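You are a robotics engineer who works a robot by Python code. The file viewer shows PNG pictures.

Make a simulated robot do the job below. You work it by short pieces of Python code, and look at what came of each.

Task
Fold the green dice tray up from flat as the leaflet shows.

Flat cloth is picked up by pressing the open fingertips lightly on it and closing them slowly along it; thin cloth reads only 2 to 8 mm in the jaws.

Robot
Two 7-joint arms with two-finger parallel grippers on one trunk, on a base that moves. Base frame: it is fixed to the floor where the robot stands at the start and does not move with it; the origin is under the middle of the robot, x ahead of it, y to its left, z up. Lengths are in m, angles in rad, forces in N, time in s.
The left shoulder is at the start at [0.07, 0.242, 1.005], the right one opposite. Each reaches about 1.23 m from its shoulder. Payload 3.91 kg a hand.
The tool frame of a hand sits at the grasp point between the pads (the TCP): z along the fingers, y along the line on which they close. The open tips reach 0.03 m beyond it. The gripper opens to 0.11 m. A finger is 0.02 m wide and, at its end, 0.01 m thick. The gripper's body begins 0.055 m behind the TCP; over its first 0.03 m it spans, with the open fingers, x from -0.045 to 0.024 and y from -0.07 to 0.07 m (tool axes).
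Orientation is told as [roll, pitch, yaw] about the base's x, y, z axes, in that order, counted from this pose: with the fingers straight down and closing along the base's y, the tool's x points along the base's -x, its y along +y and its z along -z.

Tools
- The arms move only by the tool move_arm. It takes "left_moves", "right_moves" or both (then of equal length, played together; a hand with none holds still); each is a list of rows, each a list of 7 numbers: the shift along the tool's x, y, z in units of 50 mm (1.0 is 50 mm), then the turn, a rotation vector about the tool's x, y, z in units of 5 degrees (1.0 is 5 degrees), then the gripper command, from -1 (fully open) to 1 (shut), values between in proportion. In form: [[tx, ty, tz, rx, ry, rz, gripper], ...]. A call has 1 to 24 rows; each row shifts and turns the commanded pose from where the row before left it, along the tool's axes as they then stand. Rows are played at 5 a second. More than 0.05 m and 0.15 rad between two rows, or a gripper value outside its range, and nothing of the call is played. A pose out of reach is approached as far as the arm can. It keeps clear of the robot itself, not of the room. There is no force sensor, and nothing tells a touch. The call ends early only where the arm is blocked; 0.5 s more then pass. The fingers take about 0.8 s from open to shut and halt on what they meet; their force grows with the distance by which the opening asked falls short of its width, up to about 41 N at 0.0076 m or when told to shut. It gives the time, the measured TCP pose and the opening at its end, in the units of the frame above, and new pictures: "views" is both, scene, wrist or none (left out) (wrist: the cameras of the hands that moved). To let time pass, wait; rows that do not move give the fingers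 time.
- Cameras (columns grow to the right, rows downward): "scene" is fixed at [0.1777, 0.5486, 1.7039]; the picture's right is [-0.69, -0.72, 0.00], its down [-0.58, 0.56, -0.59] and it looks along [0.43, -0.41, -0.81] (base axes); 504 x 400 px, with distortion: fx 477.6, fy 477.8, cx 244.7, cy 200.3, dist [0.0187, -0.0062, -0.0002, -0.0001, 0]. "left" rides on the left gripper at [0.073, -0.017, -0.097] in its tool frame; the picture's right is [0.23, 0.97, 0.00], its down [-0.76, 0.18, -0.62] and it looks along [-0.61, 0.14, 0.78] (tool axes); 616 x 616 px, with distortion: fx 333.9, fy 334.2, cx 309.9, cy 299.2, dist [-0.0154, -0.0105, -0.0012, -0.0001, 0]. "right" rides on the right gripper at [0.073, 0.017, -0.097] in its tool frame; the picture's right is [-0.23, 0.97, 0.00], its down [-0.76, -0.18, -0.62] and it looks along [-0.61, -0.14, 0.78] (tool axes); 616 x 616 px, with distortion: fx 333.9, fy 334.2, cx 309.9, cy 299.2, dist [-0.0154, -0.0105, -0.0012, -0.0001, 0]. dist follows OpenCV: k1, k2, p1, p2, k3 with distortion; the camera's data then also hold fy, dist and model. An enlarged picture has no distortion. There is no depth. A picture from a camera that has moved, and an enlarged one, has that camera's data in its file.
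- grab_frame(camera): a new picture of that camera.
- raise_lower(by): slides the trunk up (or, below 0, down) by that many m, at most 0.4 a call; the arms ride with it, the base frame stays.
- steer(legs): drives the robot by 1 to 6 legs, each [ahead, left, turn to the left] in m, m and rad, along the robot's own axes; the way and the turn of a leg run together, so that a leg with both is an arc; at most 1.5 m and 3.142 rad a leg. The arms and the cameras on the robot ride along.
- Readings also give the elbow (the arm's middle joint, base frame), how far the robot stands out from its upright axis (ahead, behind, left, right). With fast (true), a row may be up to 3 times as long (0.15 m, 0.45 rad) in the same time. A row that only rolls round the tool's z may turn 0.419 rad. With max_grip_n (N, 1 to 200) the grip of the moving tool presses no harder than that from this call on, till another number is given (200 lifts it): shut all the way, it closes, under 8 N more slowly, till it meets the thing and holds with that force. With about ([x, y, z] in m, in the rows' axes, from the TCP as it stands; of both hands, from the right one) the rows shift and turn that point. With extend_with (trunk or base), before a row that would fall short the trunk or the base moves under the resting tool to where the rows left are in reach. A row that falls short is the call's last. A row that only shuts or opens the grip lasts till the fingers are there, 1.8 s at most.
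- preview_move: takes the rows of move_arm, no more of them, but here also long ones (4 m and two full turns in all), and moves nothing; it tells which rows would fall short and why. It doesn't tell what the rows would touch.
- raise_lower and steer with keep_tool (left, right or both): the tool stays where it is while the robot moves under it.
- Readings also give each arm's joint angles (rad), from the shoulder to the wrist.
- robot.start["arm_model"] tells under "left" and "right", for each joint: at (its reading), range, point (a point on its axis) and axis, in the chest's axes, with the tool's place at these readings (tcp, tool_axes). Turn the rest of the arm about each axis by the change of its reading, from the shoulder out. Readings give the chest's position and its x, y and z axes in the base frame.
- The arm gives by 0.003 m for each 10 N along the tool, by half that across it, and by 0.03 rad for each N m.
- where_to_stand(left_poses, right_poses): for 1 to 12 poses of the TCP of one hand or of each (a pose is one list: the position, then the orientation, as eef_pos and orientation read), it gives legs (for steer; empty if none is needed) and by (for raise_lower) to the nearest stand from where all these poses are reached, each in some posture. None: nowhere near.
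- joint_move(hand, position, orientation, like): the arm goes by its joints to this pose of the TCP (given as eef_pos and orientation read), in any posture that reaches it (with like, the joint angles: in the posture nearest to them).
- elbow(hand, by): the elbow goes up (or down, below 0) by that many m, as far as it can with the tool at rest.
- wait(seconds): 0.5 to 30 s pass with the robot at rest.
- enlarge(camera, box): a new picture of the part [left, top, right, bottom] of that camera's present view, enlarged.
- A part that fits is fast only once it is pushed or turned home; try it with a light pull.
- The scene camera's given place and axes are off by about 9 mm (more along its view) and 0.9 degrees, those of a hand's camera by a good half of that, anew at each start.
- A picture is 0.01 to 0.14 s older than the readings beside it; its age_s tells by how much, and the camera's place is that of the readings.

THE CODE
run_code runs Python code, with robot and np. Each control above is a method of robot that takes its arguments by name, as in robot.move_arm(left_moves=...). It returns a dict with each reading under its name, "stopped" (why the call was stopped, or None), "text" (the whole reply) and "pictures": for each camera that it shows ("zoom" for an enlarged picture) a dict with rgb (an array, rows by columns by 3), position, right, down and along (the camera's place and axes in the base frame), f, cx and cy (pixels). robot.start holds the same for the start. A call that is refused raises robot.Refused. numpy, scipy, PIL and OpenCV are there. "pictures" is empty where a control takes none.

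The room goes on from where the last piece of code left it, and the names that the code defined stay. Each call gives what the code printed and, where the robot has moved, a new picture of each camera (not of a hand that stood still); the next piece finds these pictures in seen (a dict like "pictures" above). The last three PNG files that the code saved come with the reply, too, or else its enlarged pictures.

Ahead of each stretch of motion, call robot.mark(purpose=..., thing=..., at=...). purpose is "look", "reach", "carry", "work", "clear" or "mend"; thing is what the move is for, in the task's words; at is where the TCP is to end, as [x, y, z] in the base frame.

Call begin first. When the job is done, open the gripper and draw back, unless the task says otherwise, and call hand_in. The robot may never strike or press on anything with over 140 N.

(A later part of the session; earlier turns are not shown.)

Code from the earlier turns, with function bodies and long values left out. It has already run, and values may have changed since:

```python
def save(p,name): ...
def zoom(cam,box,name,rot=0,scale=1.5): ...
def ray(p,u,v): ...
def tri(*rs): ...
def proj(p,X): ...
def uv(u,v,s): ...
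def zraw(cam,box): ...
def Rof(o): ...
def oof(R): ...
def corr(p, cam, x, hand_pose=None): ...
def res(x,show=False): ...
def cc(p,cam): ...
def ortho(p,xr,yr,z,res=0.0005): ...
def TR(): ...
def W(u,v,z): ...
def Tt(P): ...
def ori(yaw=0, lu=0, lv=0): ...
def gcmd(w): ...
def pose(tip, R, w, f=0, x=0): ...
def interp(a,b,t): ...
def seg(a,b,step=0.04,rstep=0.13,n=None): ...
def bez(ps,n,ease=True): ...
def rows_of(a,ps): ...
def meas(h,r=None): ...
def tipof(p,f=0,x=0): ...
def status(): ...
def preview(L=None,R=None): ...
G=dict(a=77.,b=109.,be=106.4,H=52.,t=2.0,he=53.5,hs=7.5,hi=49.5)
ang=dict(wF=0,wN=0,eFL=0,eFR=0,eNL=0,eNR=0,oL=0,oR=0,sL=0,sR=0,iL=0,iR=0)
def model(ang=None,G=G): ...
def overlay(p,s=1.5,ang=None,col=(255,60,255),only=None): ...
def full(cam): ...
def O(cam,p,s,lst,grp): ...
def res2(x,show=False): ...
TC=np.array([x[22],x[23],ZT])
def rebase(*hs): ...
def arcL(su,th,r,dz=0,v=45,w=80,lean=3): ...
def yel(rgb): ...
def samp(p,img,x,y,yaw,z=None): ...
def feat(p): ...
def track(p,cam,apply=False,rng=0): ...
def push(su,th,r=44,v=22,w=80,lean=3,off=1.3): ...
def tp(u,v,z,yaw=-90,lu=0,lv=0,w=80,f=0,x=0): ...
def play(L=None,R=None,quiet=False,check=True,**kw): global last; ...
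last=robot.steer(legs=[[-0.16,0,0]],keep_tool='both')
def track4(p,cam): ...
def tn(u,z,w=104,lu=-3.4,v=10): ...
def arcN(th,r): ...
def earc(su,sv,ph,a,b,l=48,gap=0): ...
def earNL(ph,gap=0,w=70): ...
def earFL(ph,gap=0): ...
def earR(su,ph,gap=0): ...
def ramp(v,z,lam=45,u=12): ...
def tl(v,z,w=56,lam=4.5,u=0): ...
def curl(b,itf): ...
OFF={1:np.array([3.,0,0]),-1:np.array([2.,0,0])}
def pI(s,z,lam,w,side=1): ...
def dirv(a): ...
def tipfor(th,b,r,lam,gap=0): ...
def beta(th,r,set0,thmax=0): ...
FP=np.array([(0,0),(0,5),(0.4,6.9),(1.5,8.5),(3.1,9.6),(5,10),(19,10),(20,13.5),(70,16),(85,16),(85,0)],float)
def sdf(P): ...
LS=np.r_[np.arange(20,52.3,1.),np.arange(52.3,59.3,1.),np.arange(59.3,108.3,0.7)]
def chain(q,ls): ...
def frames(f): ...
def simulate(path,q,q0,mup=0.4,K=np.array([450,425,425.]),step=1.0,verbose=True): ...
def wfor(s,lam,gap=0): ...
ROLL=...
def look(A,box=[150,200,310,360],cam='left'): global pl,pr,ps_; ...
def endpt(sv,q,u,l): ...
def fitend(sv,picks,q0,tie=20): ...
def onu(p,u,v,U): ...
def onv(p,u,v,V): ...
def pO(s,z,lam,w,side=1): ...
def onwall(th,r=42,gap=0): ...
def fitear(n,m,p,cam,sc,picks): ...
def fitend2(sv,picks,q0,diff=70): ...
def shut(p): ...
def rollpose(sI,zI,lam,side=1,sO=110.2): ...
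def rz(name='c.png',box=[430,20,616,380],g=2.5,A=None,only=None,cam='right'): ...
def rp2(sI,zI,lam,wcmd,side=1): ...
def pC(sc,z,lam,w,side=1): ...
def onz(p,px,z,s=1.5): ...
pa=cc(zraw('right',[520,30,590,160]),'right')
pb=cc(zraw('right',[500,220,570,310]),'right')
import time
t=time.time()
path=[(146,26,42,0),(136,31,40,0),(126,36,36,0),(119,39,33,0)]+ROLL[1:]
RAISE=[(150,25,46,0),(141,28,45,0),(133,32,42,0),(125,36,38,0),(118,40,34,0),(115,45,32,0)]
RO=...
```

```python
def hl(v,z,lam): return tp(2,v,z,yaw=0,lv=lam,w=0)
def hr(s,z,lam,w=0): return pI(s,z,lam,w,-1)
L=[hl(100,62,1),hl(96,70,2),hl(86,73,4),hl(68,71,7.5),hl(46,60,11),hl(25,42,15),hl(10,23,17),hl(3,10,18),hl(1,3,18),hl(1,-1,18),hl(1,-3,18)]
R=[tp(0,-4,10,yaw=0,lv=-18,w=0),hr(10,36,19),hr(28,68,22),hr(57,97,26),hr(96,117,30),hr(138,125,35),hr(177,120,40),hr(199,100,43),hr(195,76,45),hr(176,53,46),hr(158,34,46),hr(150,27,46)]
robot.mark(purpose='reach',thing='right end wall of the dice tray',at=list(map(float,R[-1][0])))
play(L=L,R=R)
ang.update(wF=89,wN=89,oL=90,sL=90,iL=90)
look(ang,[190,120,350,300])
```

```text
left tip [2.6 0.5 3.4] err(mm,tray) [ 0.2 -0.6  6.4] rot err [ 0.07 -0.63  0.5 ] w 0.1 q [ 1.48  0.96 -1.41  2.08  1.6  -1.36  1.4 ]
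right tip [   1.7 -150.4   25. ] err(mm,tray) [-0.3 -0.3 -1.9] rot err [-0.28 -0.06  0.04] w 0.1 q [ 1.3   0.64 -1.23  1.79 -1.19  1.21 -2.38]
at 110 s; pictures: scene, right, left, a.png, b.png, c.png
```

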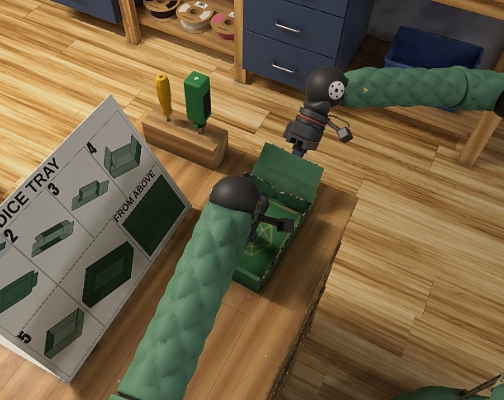

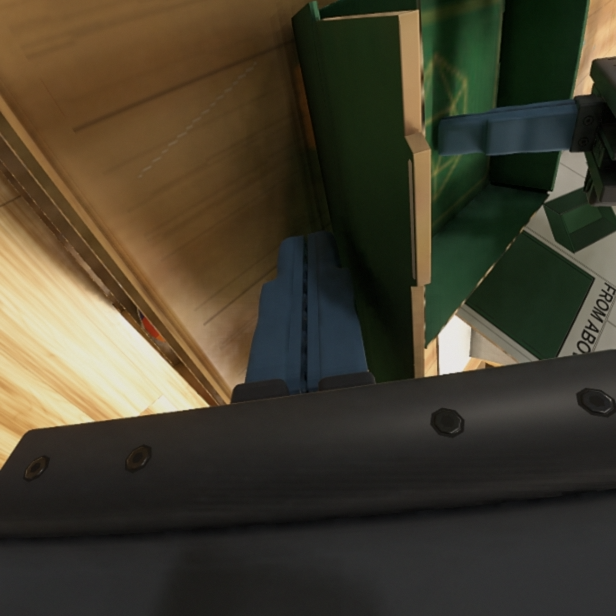

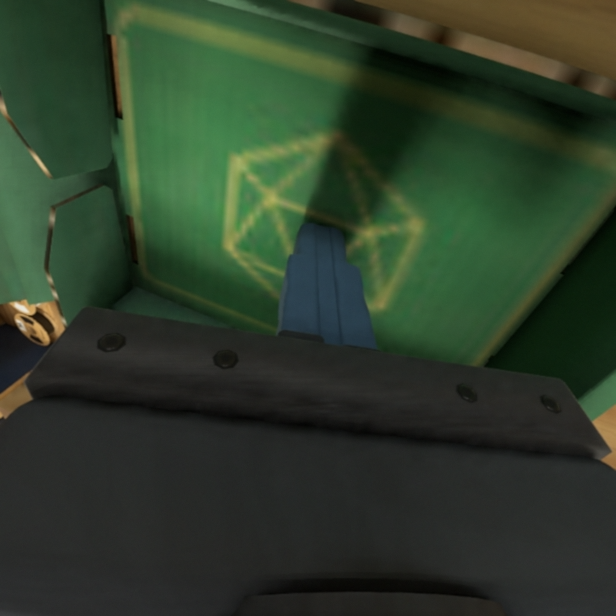

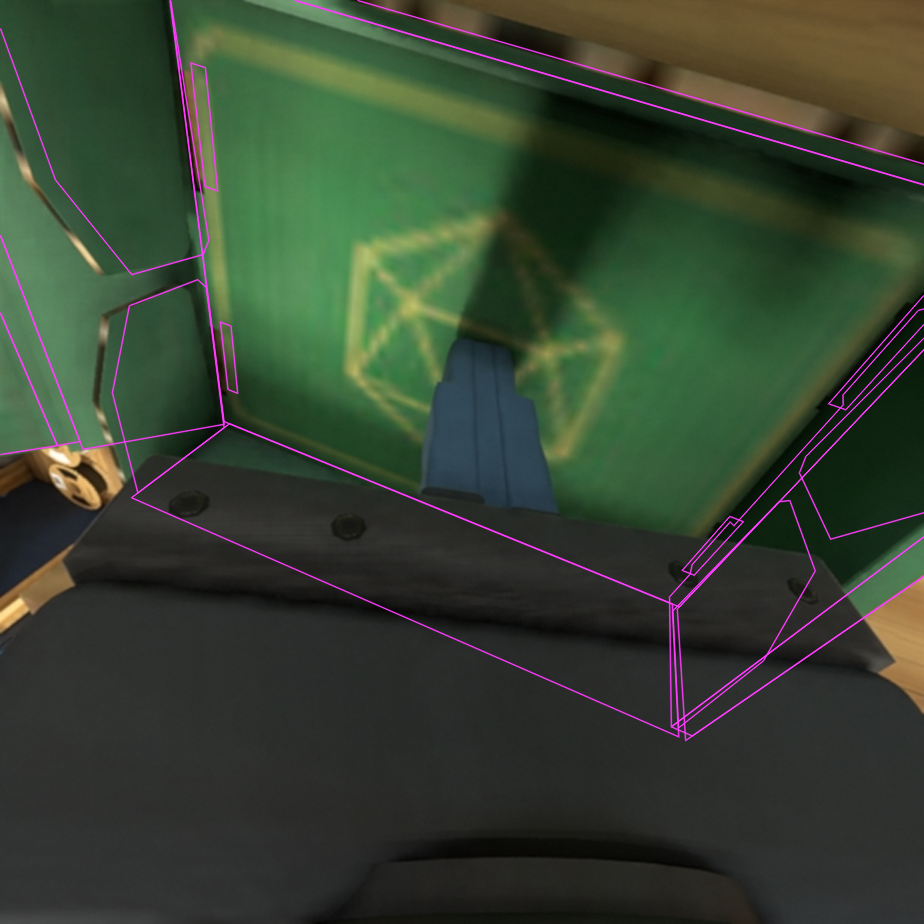

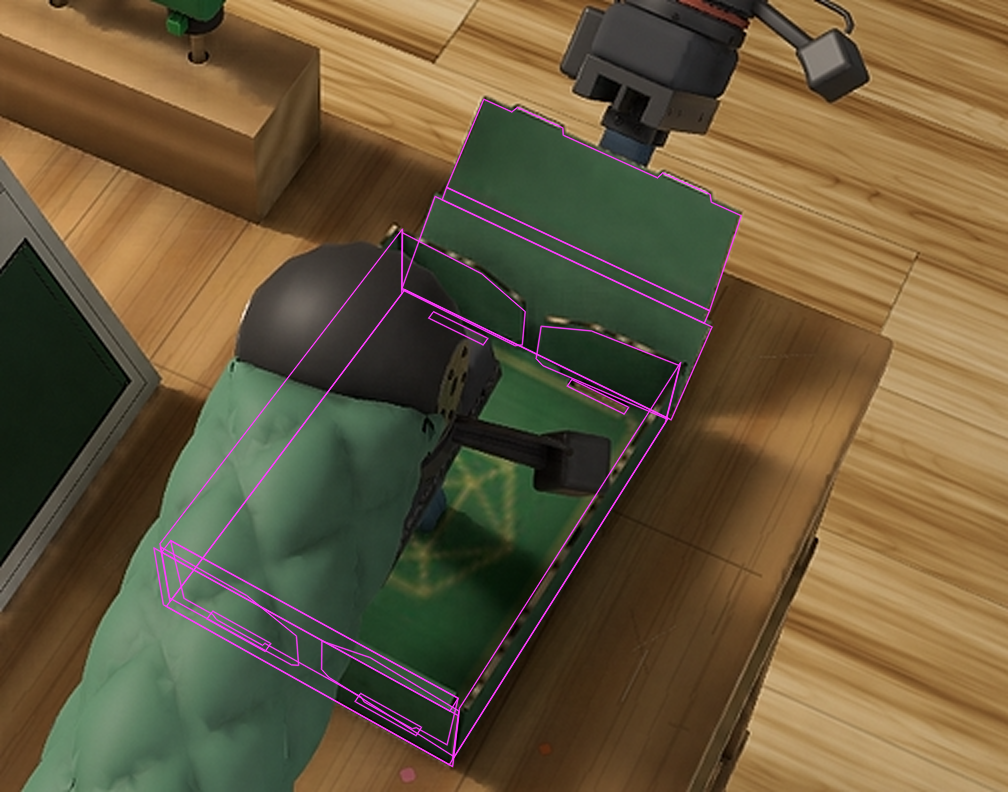

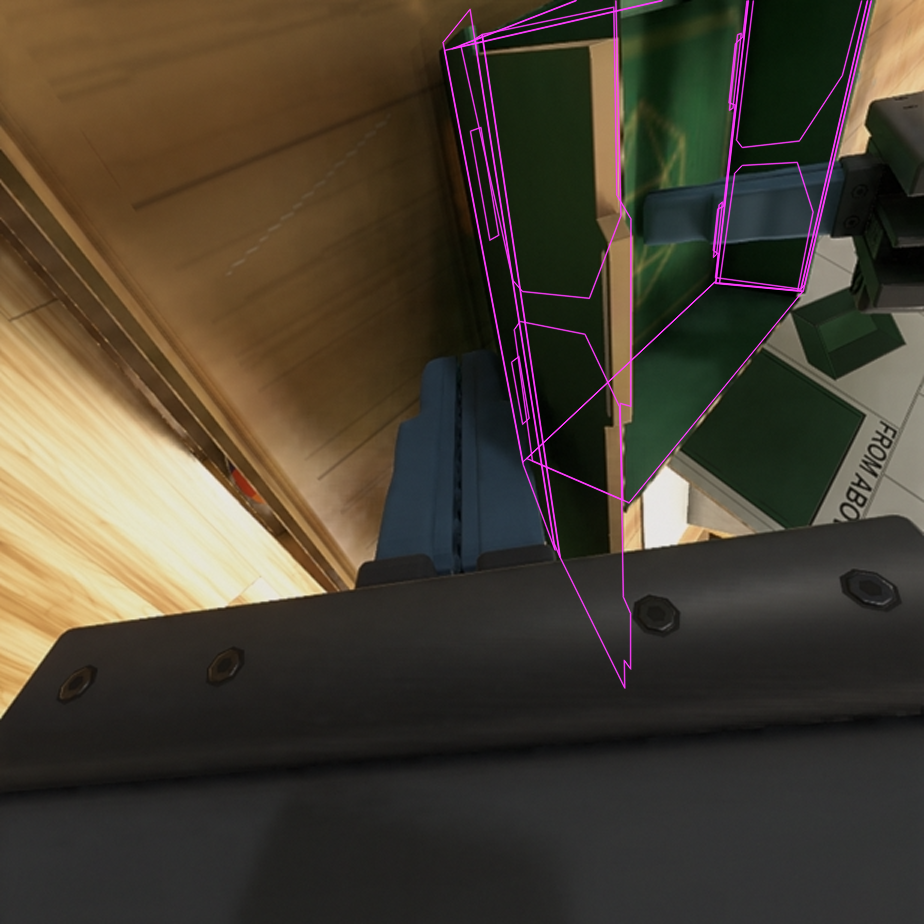

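```python
OFF[-1]=np.array([1.,0,1.5])
R=[hr(*p) for p in RAISE[1:]+RO[:6]]
robot.mark(purpose='work',thing='right end wall and inner flap of the dice tray',at=list(map(float,R[-1][0])))
play(L=[hl(1,-4.5,18)],R=R)
print(tipof(meas('right'),1),tipof(meas('right'),-1))
A=dict(ang,oR=90,sR=59,iR=28);look(A,[190,120,350,300])
```

```text
left tip [ 3.2 11.   7.2] err(mm,tray) [ 1.   9.2 12. ] rot err [ 1.67 -0.28  0.56] w 0.1 q [ 1.49  0.97 -1.41  2.07  1.61 -1.39  1.39]
right tip [  2.8 -98.4  49.6] err(mm,tray) [ 1.7 -7.9 -5.4] rot err [-2.83 -0.05 -0.14] w 45.3 q [ 1.6   0.43 -1.46  1.78 -1.45  1.55 -2.06]
[  2.8291 -75.9987  53.1918] [   2.7316 -120.72     45.9746]
at 113 s; pictures: scene, right, left, a.png, b.png, c.png
```

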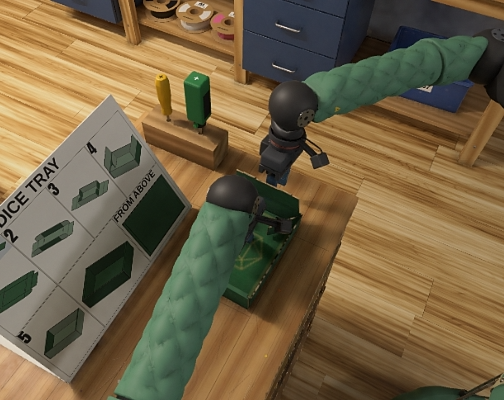

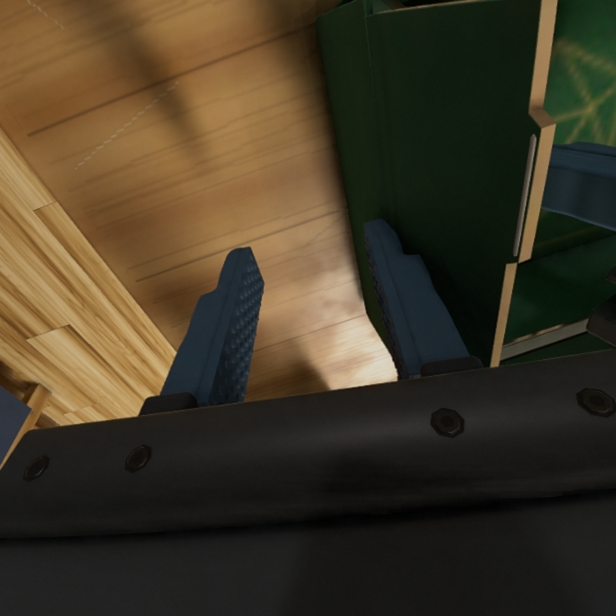

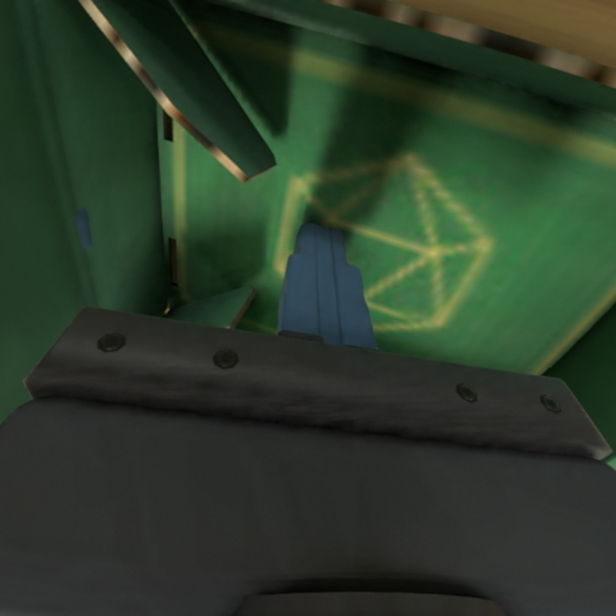

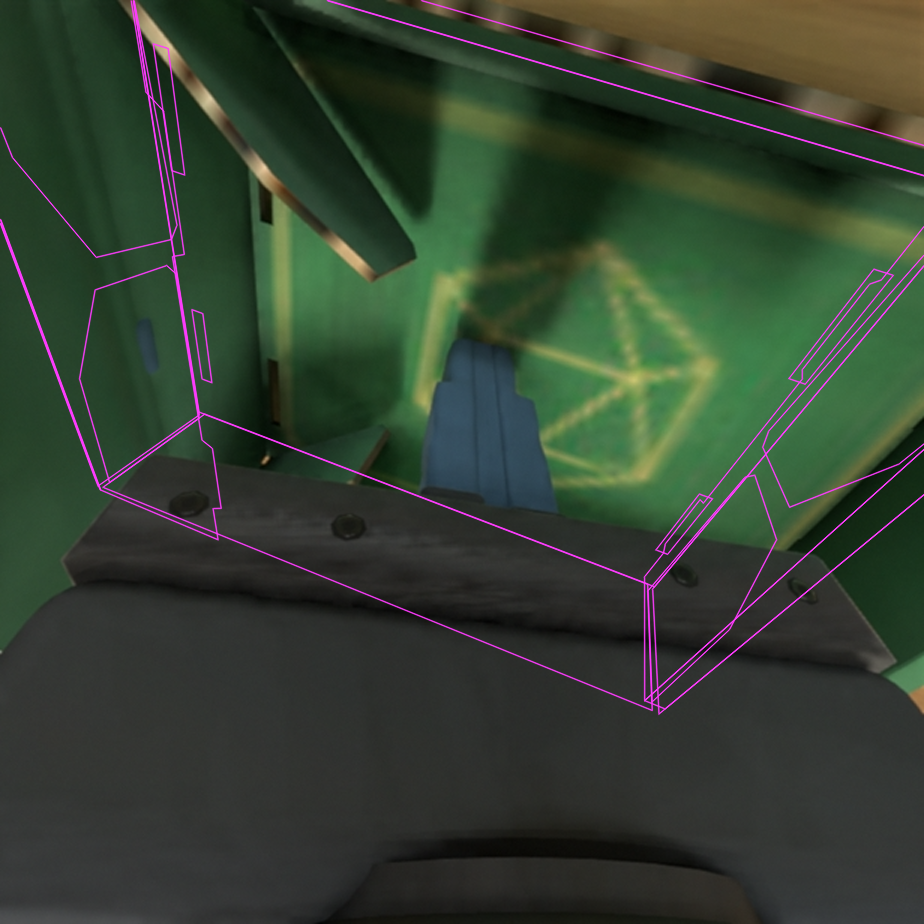

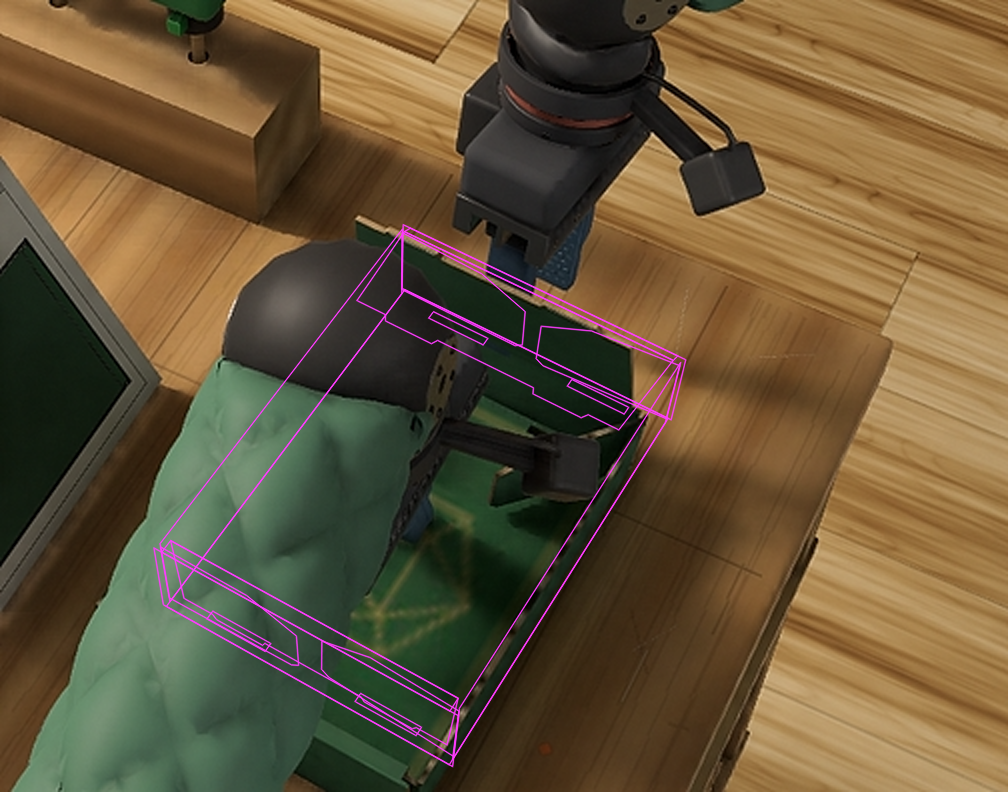

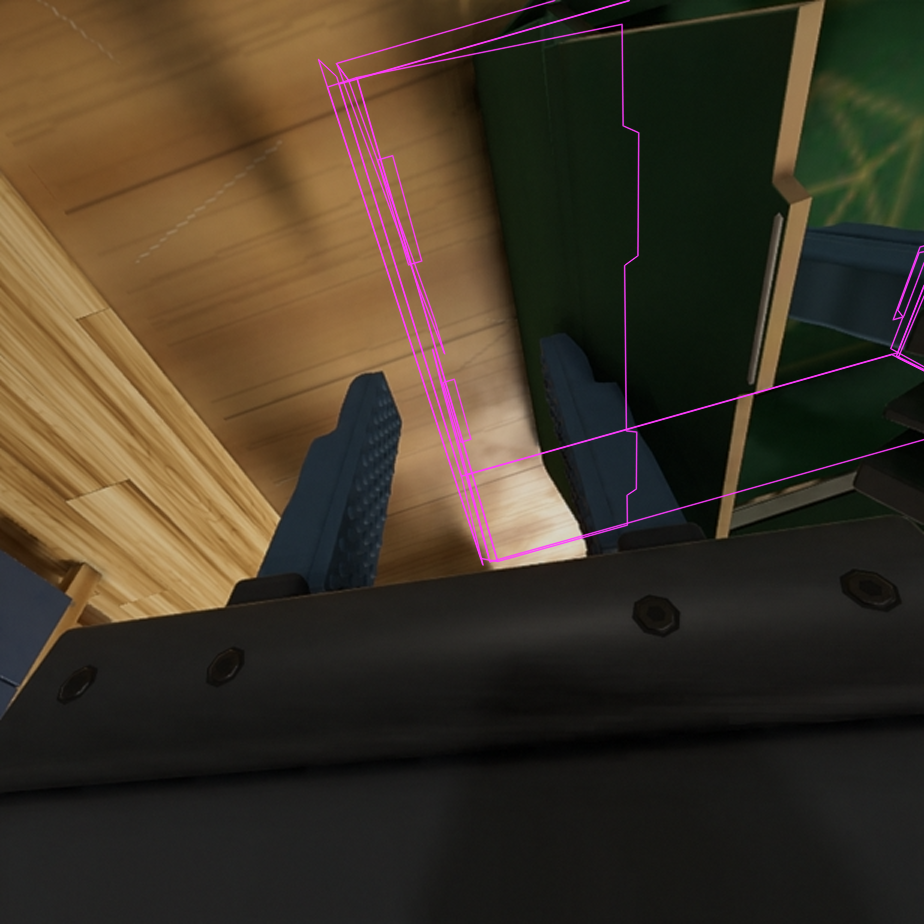

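```python
rz('a.png',box=[40,150,200,310],g=2.5,cam='left');rz('b.png',box=[320,180,440,300],g=4,cam='right');rz('c.png',box=[300,0,420,120],g=4,cam='right')
d=track(full('left'),'left',rng=48)
print(last['text'][:600])
```

```text
left du,dv,dyaw [ 3.46 36.68  0.63] ncc 0.93
time_s: 112.6
left_eef_pos: [0.5288, 0.1919, 0.876]
left_orientation: [-0.285, -0.005, 0.29]
left_gripper_width: 0.0001
left_joint angles: [1.489, 0.967, -1.408, 2.072, 1.614, -1.391, 1.386]
left_elbow: [0.2422, 0.667, 1.0116]
right_eef_pos: [0.5625, 0.074, 0.9192]
right_orientation: [0.16, -0.001, 0.278]
right_gripper_width: 0.0453
right_joint angles: [1.6, 0.428, -1.456, 1.775, -1.449, 1.546, -2.063]
right_elbow: [0.4171, -0.4312, 1.0528]
left joints allow a turn about the tool's z of: [4.363, -1.571]
right joints allow a turn about the tool's z of: [5.76, -0.873]
trunk travel left (down, up
at 113 s; pictures: a.png, b.png, c.png
```

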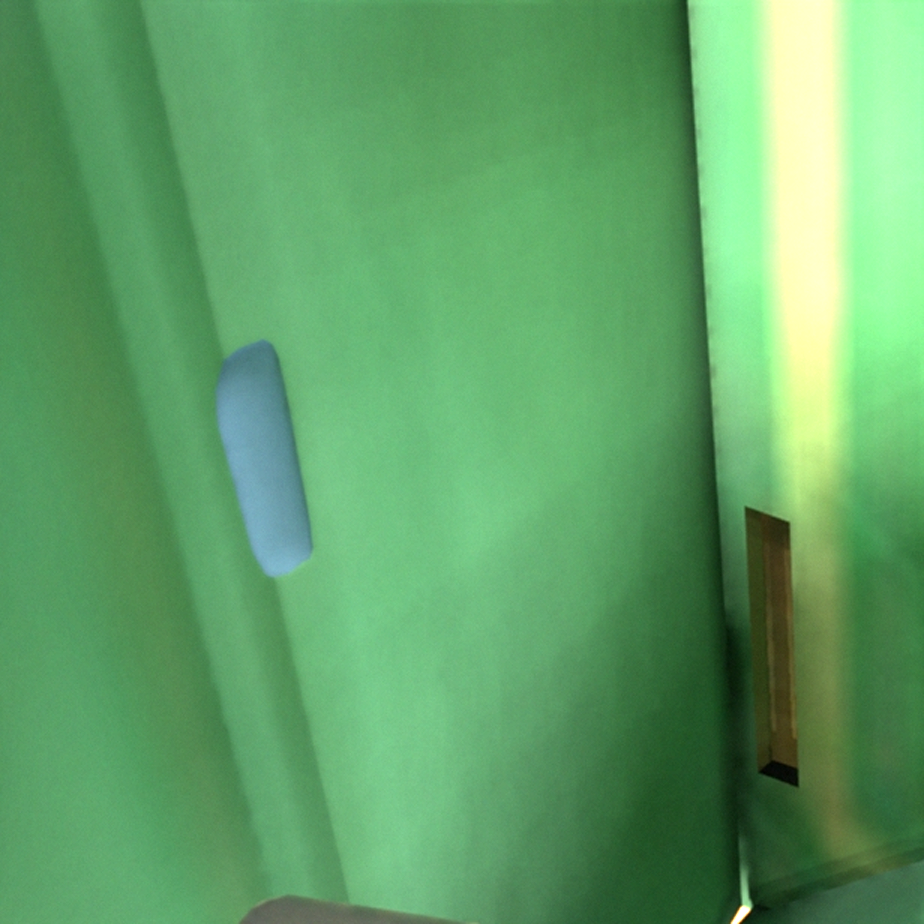

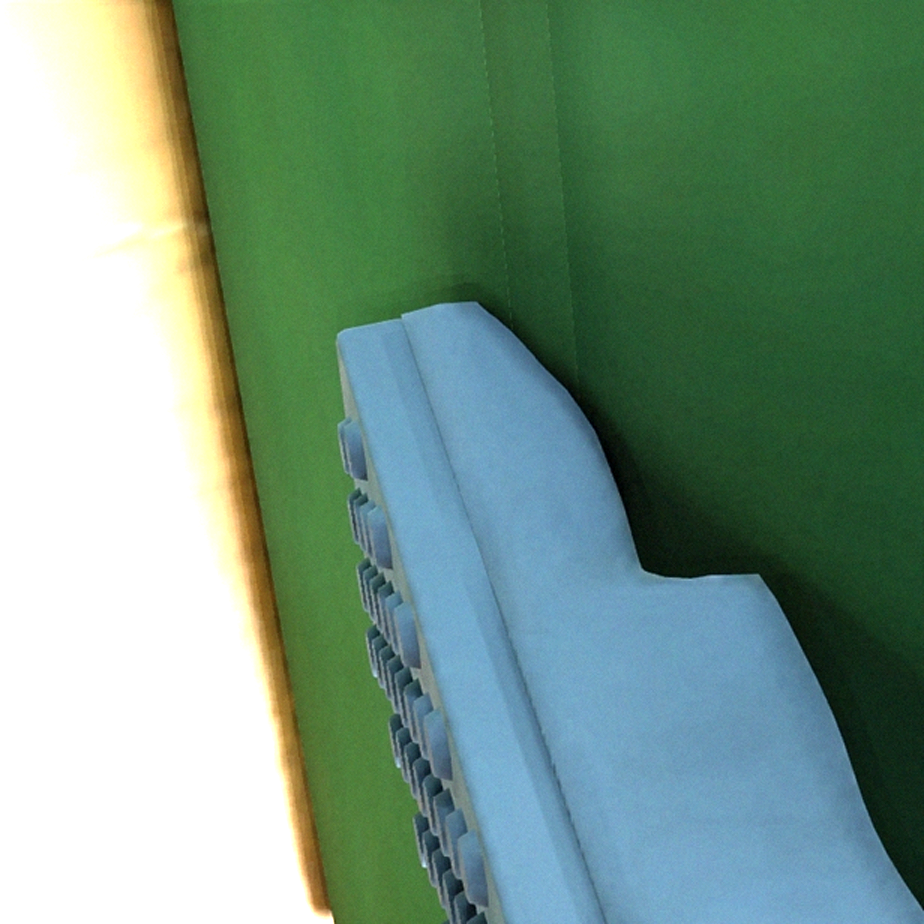

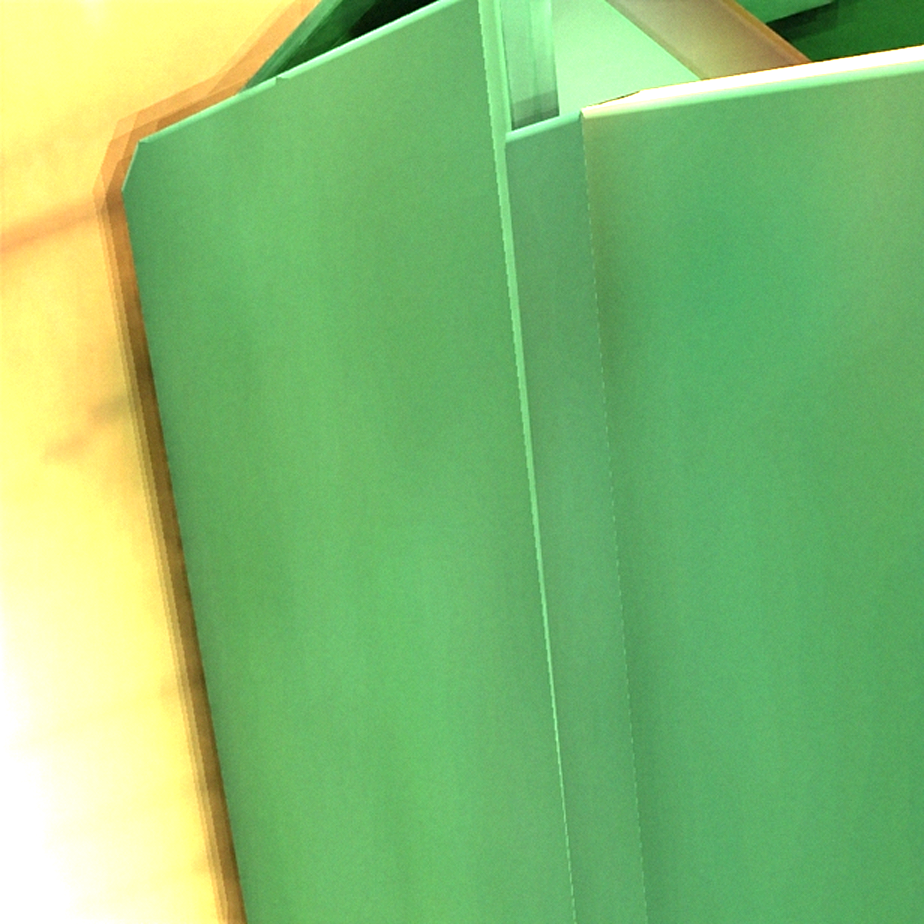

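```python
R=[hr(76,55,12,50),hr(84,54,14,50),hr(88,55,17,50)]
L=[hl(8,-4.5,20),hl(10,-4,25),hl(10.5,-3.3,30)]
robot.mark(purpose='mend',thing='right end wall of the dice tray',at=list(map(float,R[-1][0])))
play(L=L,R=R)
print(tipof(meas('right'),1),tipof(meas('right'),-1))
d=track(full('left'),'left',rng=48);d2=track(full('right'),'right',rng=48)
print(d,d2)
```

```text
left tip [ 1.9 10.4  5.3] err(mm,tray) [-0.5  0.1  8.4] rot err [-0.6  -0.8   0.09] w 0.1 q [ 1.39  1.06 -1.34  2.11  1.66 -1.16  1.29]
right tip [   0.2 -112.    47.6] err(mm,tray) [-0.8  0.1 -1.6] rot err [-0.33  0.11 -0.08] w 49.9 q [ 1.56  0.49 -1.42  1.79 -1.4   1.46 -2.12]
[  0.2043 -88.1113  54.7197] [   0.1116 -135.9133   40.4029]
left du,dv,dyaw [ 1.54 39.39 -0.03] ncc 0.98
right du,dv,dyaw [ 0.35 40.22 -0.02] ncc 0.64
[-9.4185 38.278  -0.0341] [-10.7919  38.7427  -0.023 ]
at 114 s; pictures: scene, right, left, 406_zoom.png, 407_zoom.png
```

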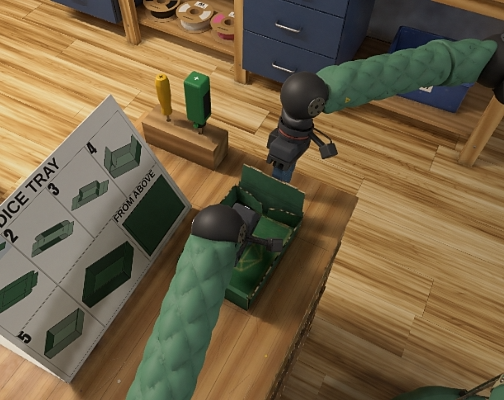

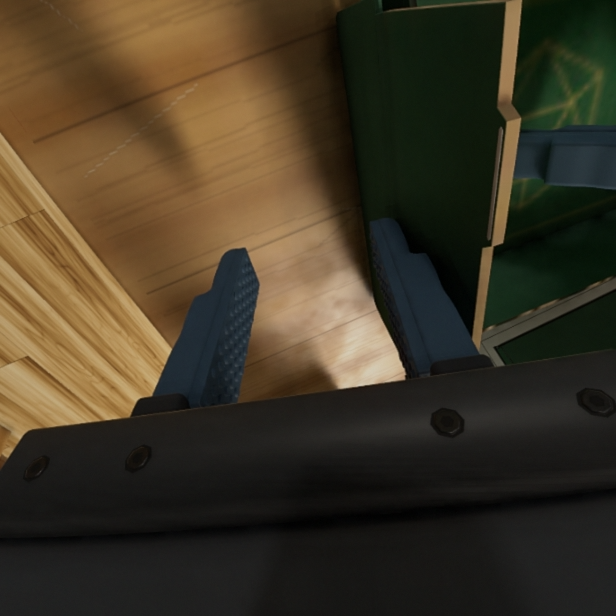

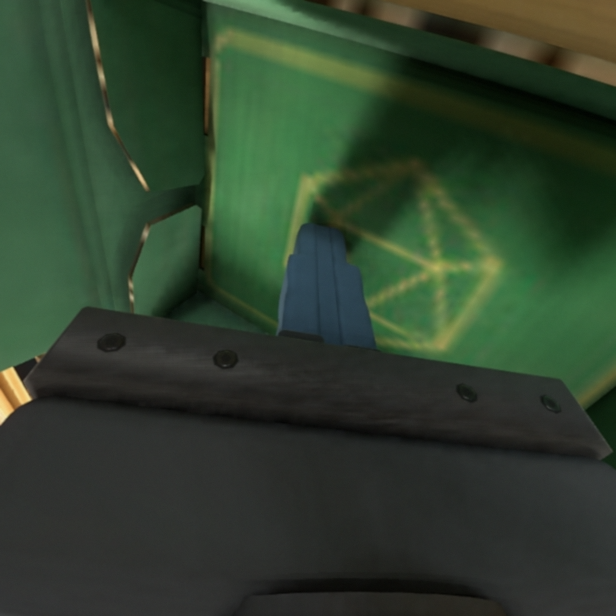

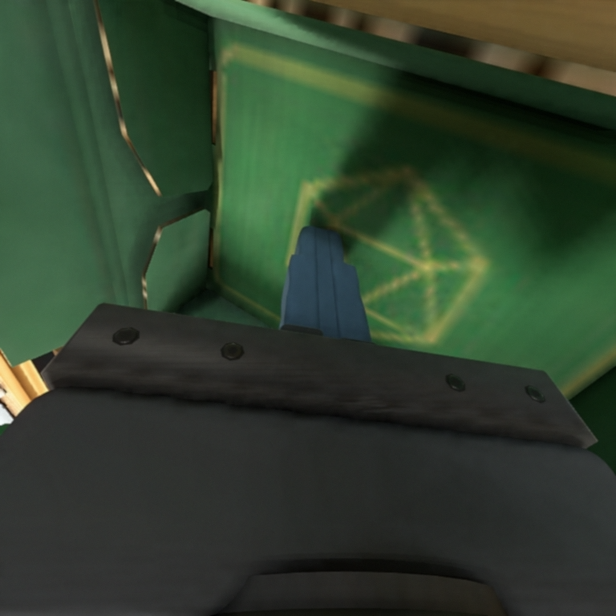

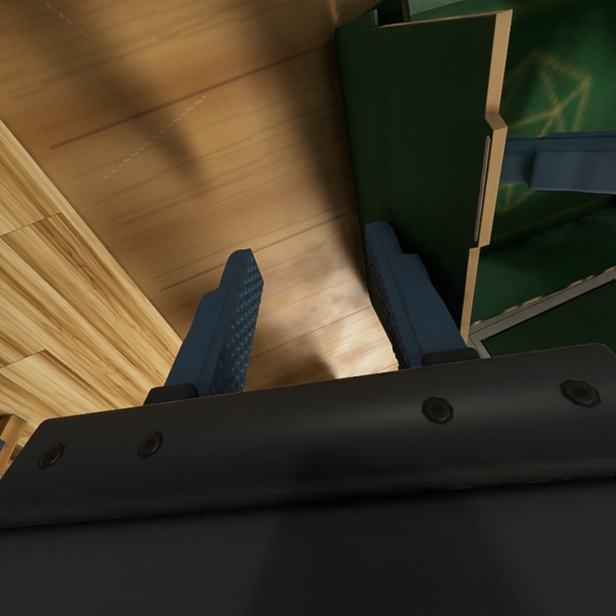

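```python
TC=TC+[d2[0]/1000,d2[1]/1000,0]
A=dict(ang,oR=81,sR=3,iR=2,eNR=92,eFR=92);look(A,[190,130,340,310])
status()
```

```text
left tip [  1.6 -29.9   5.3] err(mm,tray) [-0.5  0.1  8.4] rot err [-0.6  -0.8   0.09] w 0.1 q [ 1.39  1.06 -1.34  2.11  1.66 -1.16  1.29]
right tip [  -0.2 -152.2   47.6] err(mm,tray) [-0.8  0.1 -1.6] rot err [-0.33  0.11 -0.08] w 49.9 q [ 1.56  0.49 -1.42  1.79 -1.4   1.46 -2.12]
at 114 s; pictures: a.png, b.png, c.png
```

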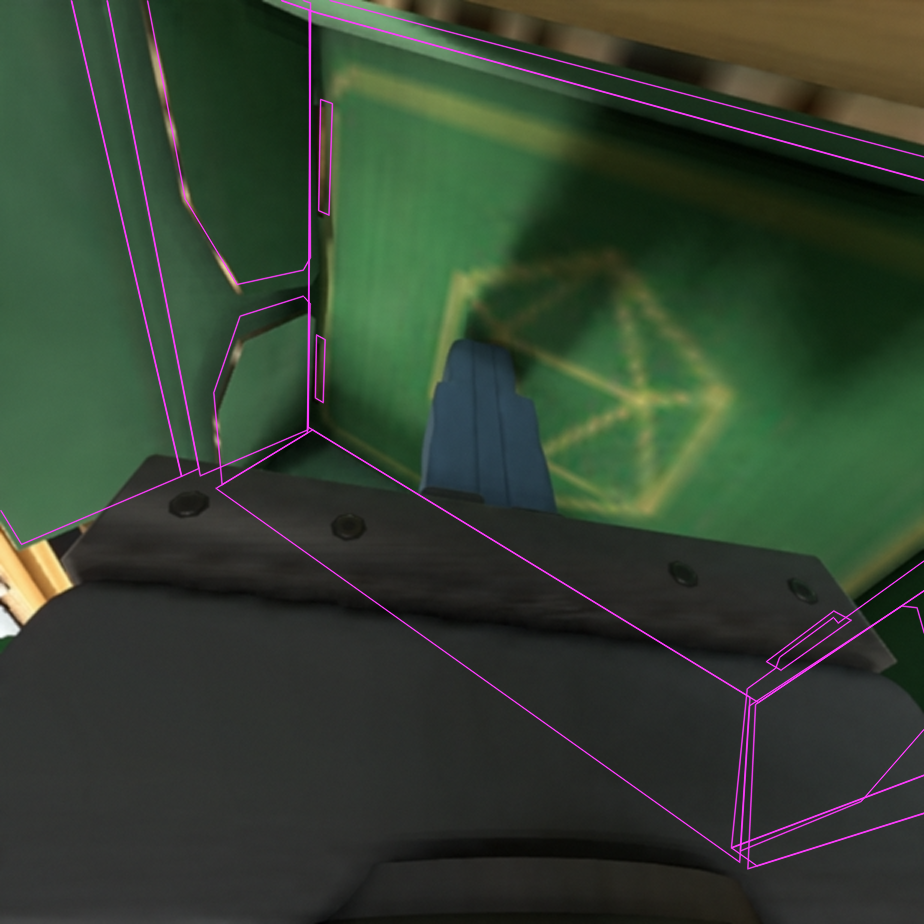

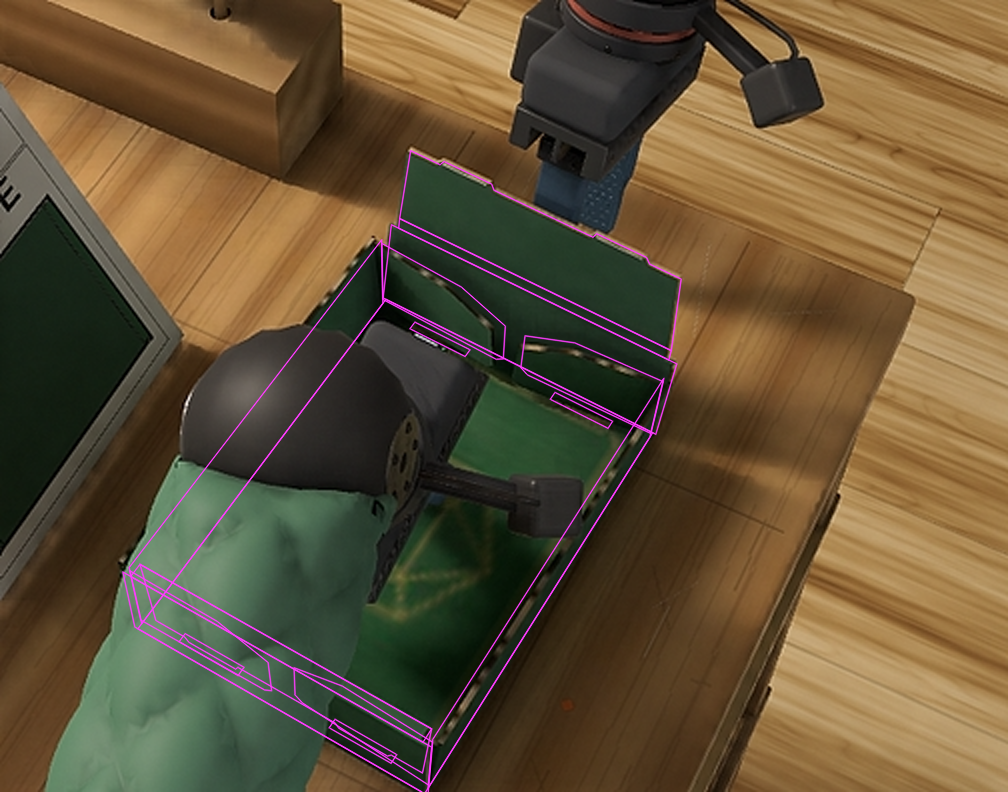

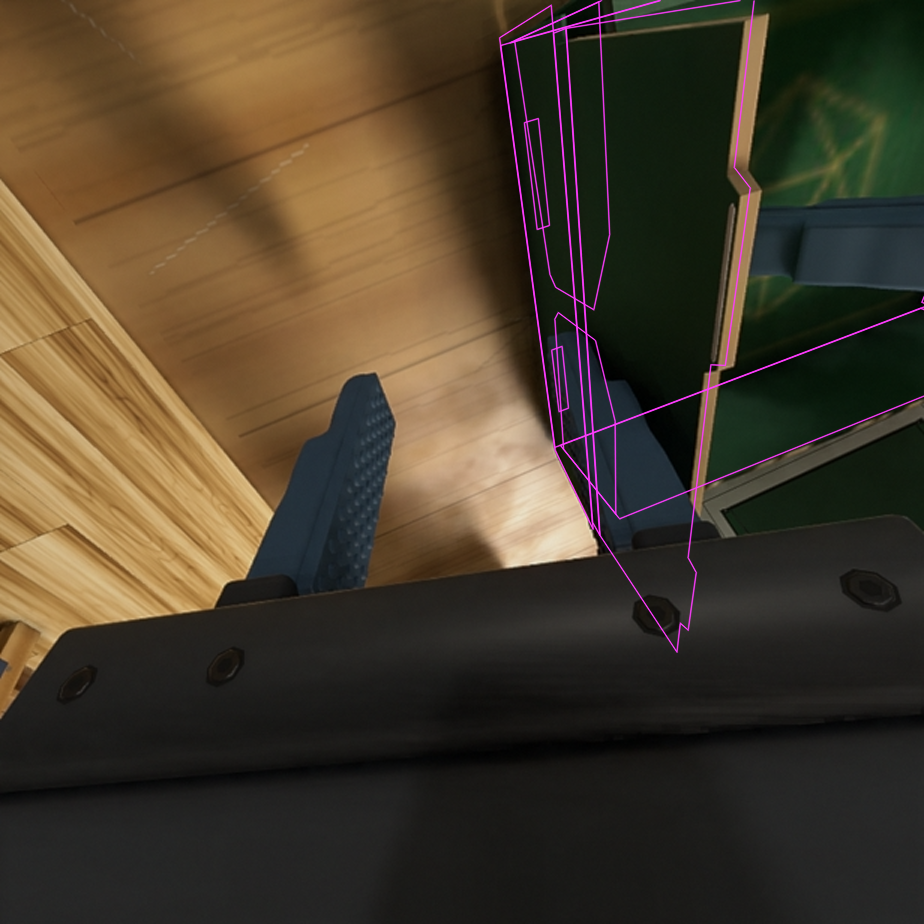

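```python
rz('a.png',box=[340,200,460,320],g=4,cam='right')
rz('b.png',box=[320,0,420,100],g=3,cam='right',A=A,only=['base','oR','sR','iR','wN'])
rz('c.png',box=[440,0,580,260],g=2,cam='right',A=A,only=['iR'])
print(G)
```

```text
{'a': 76.3, 'b': 108.7, 'be': 105.7, 'H': 52.8, 't': 1.5, 'he': 52.3, 'hs': 7.0, 'hi': 50.4}
at 114 s; pictures: a.png, b.png, c.png
```

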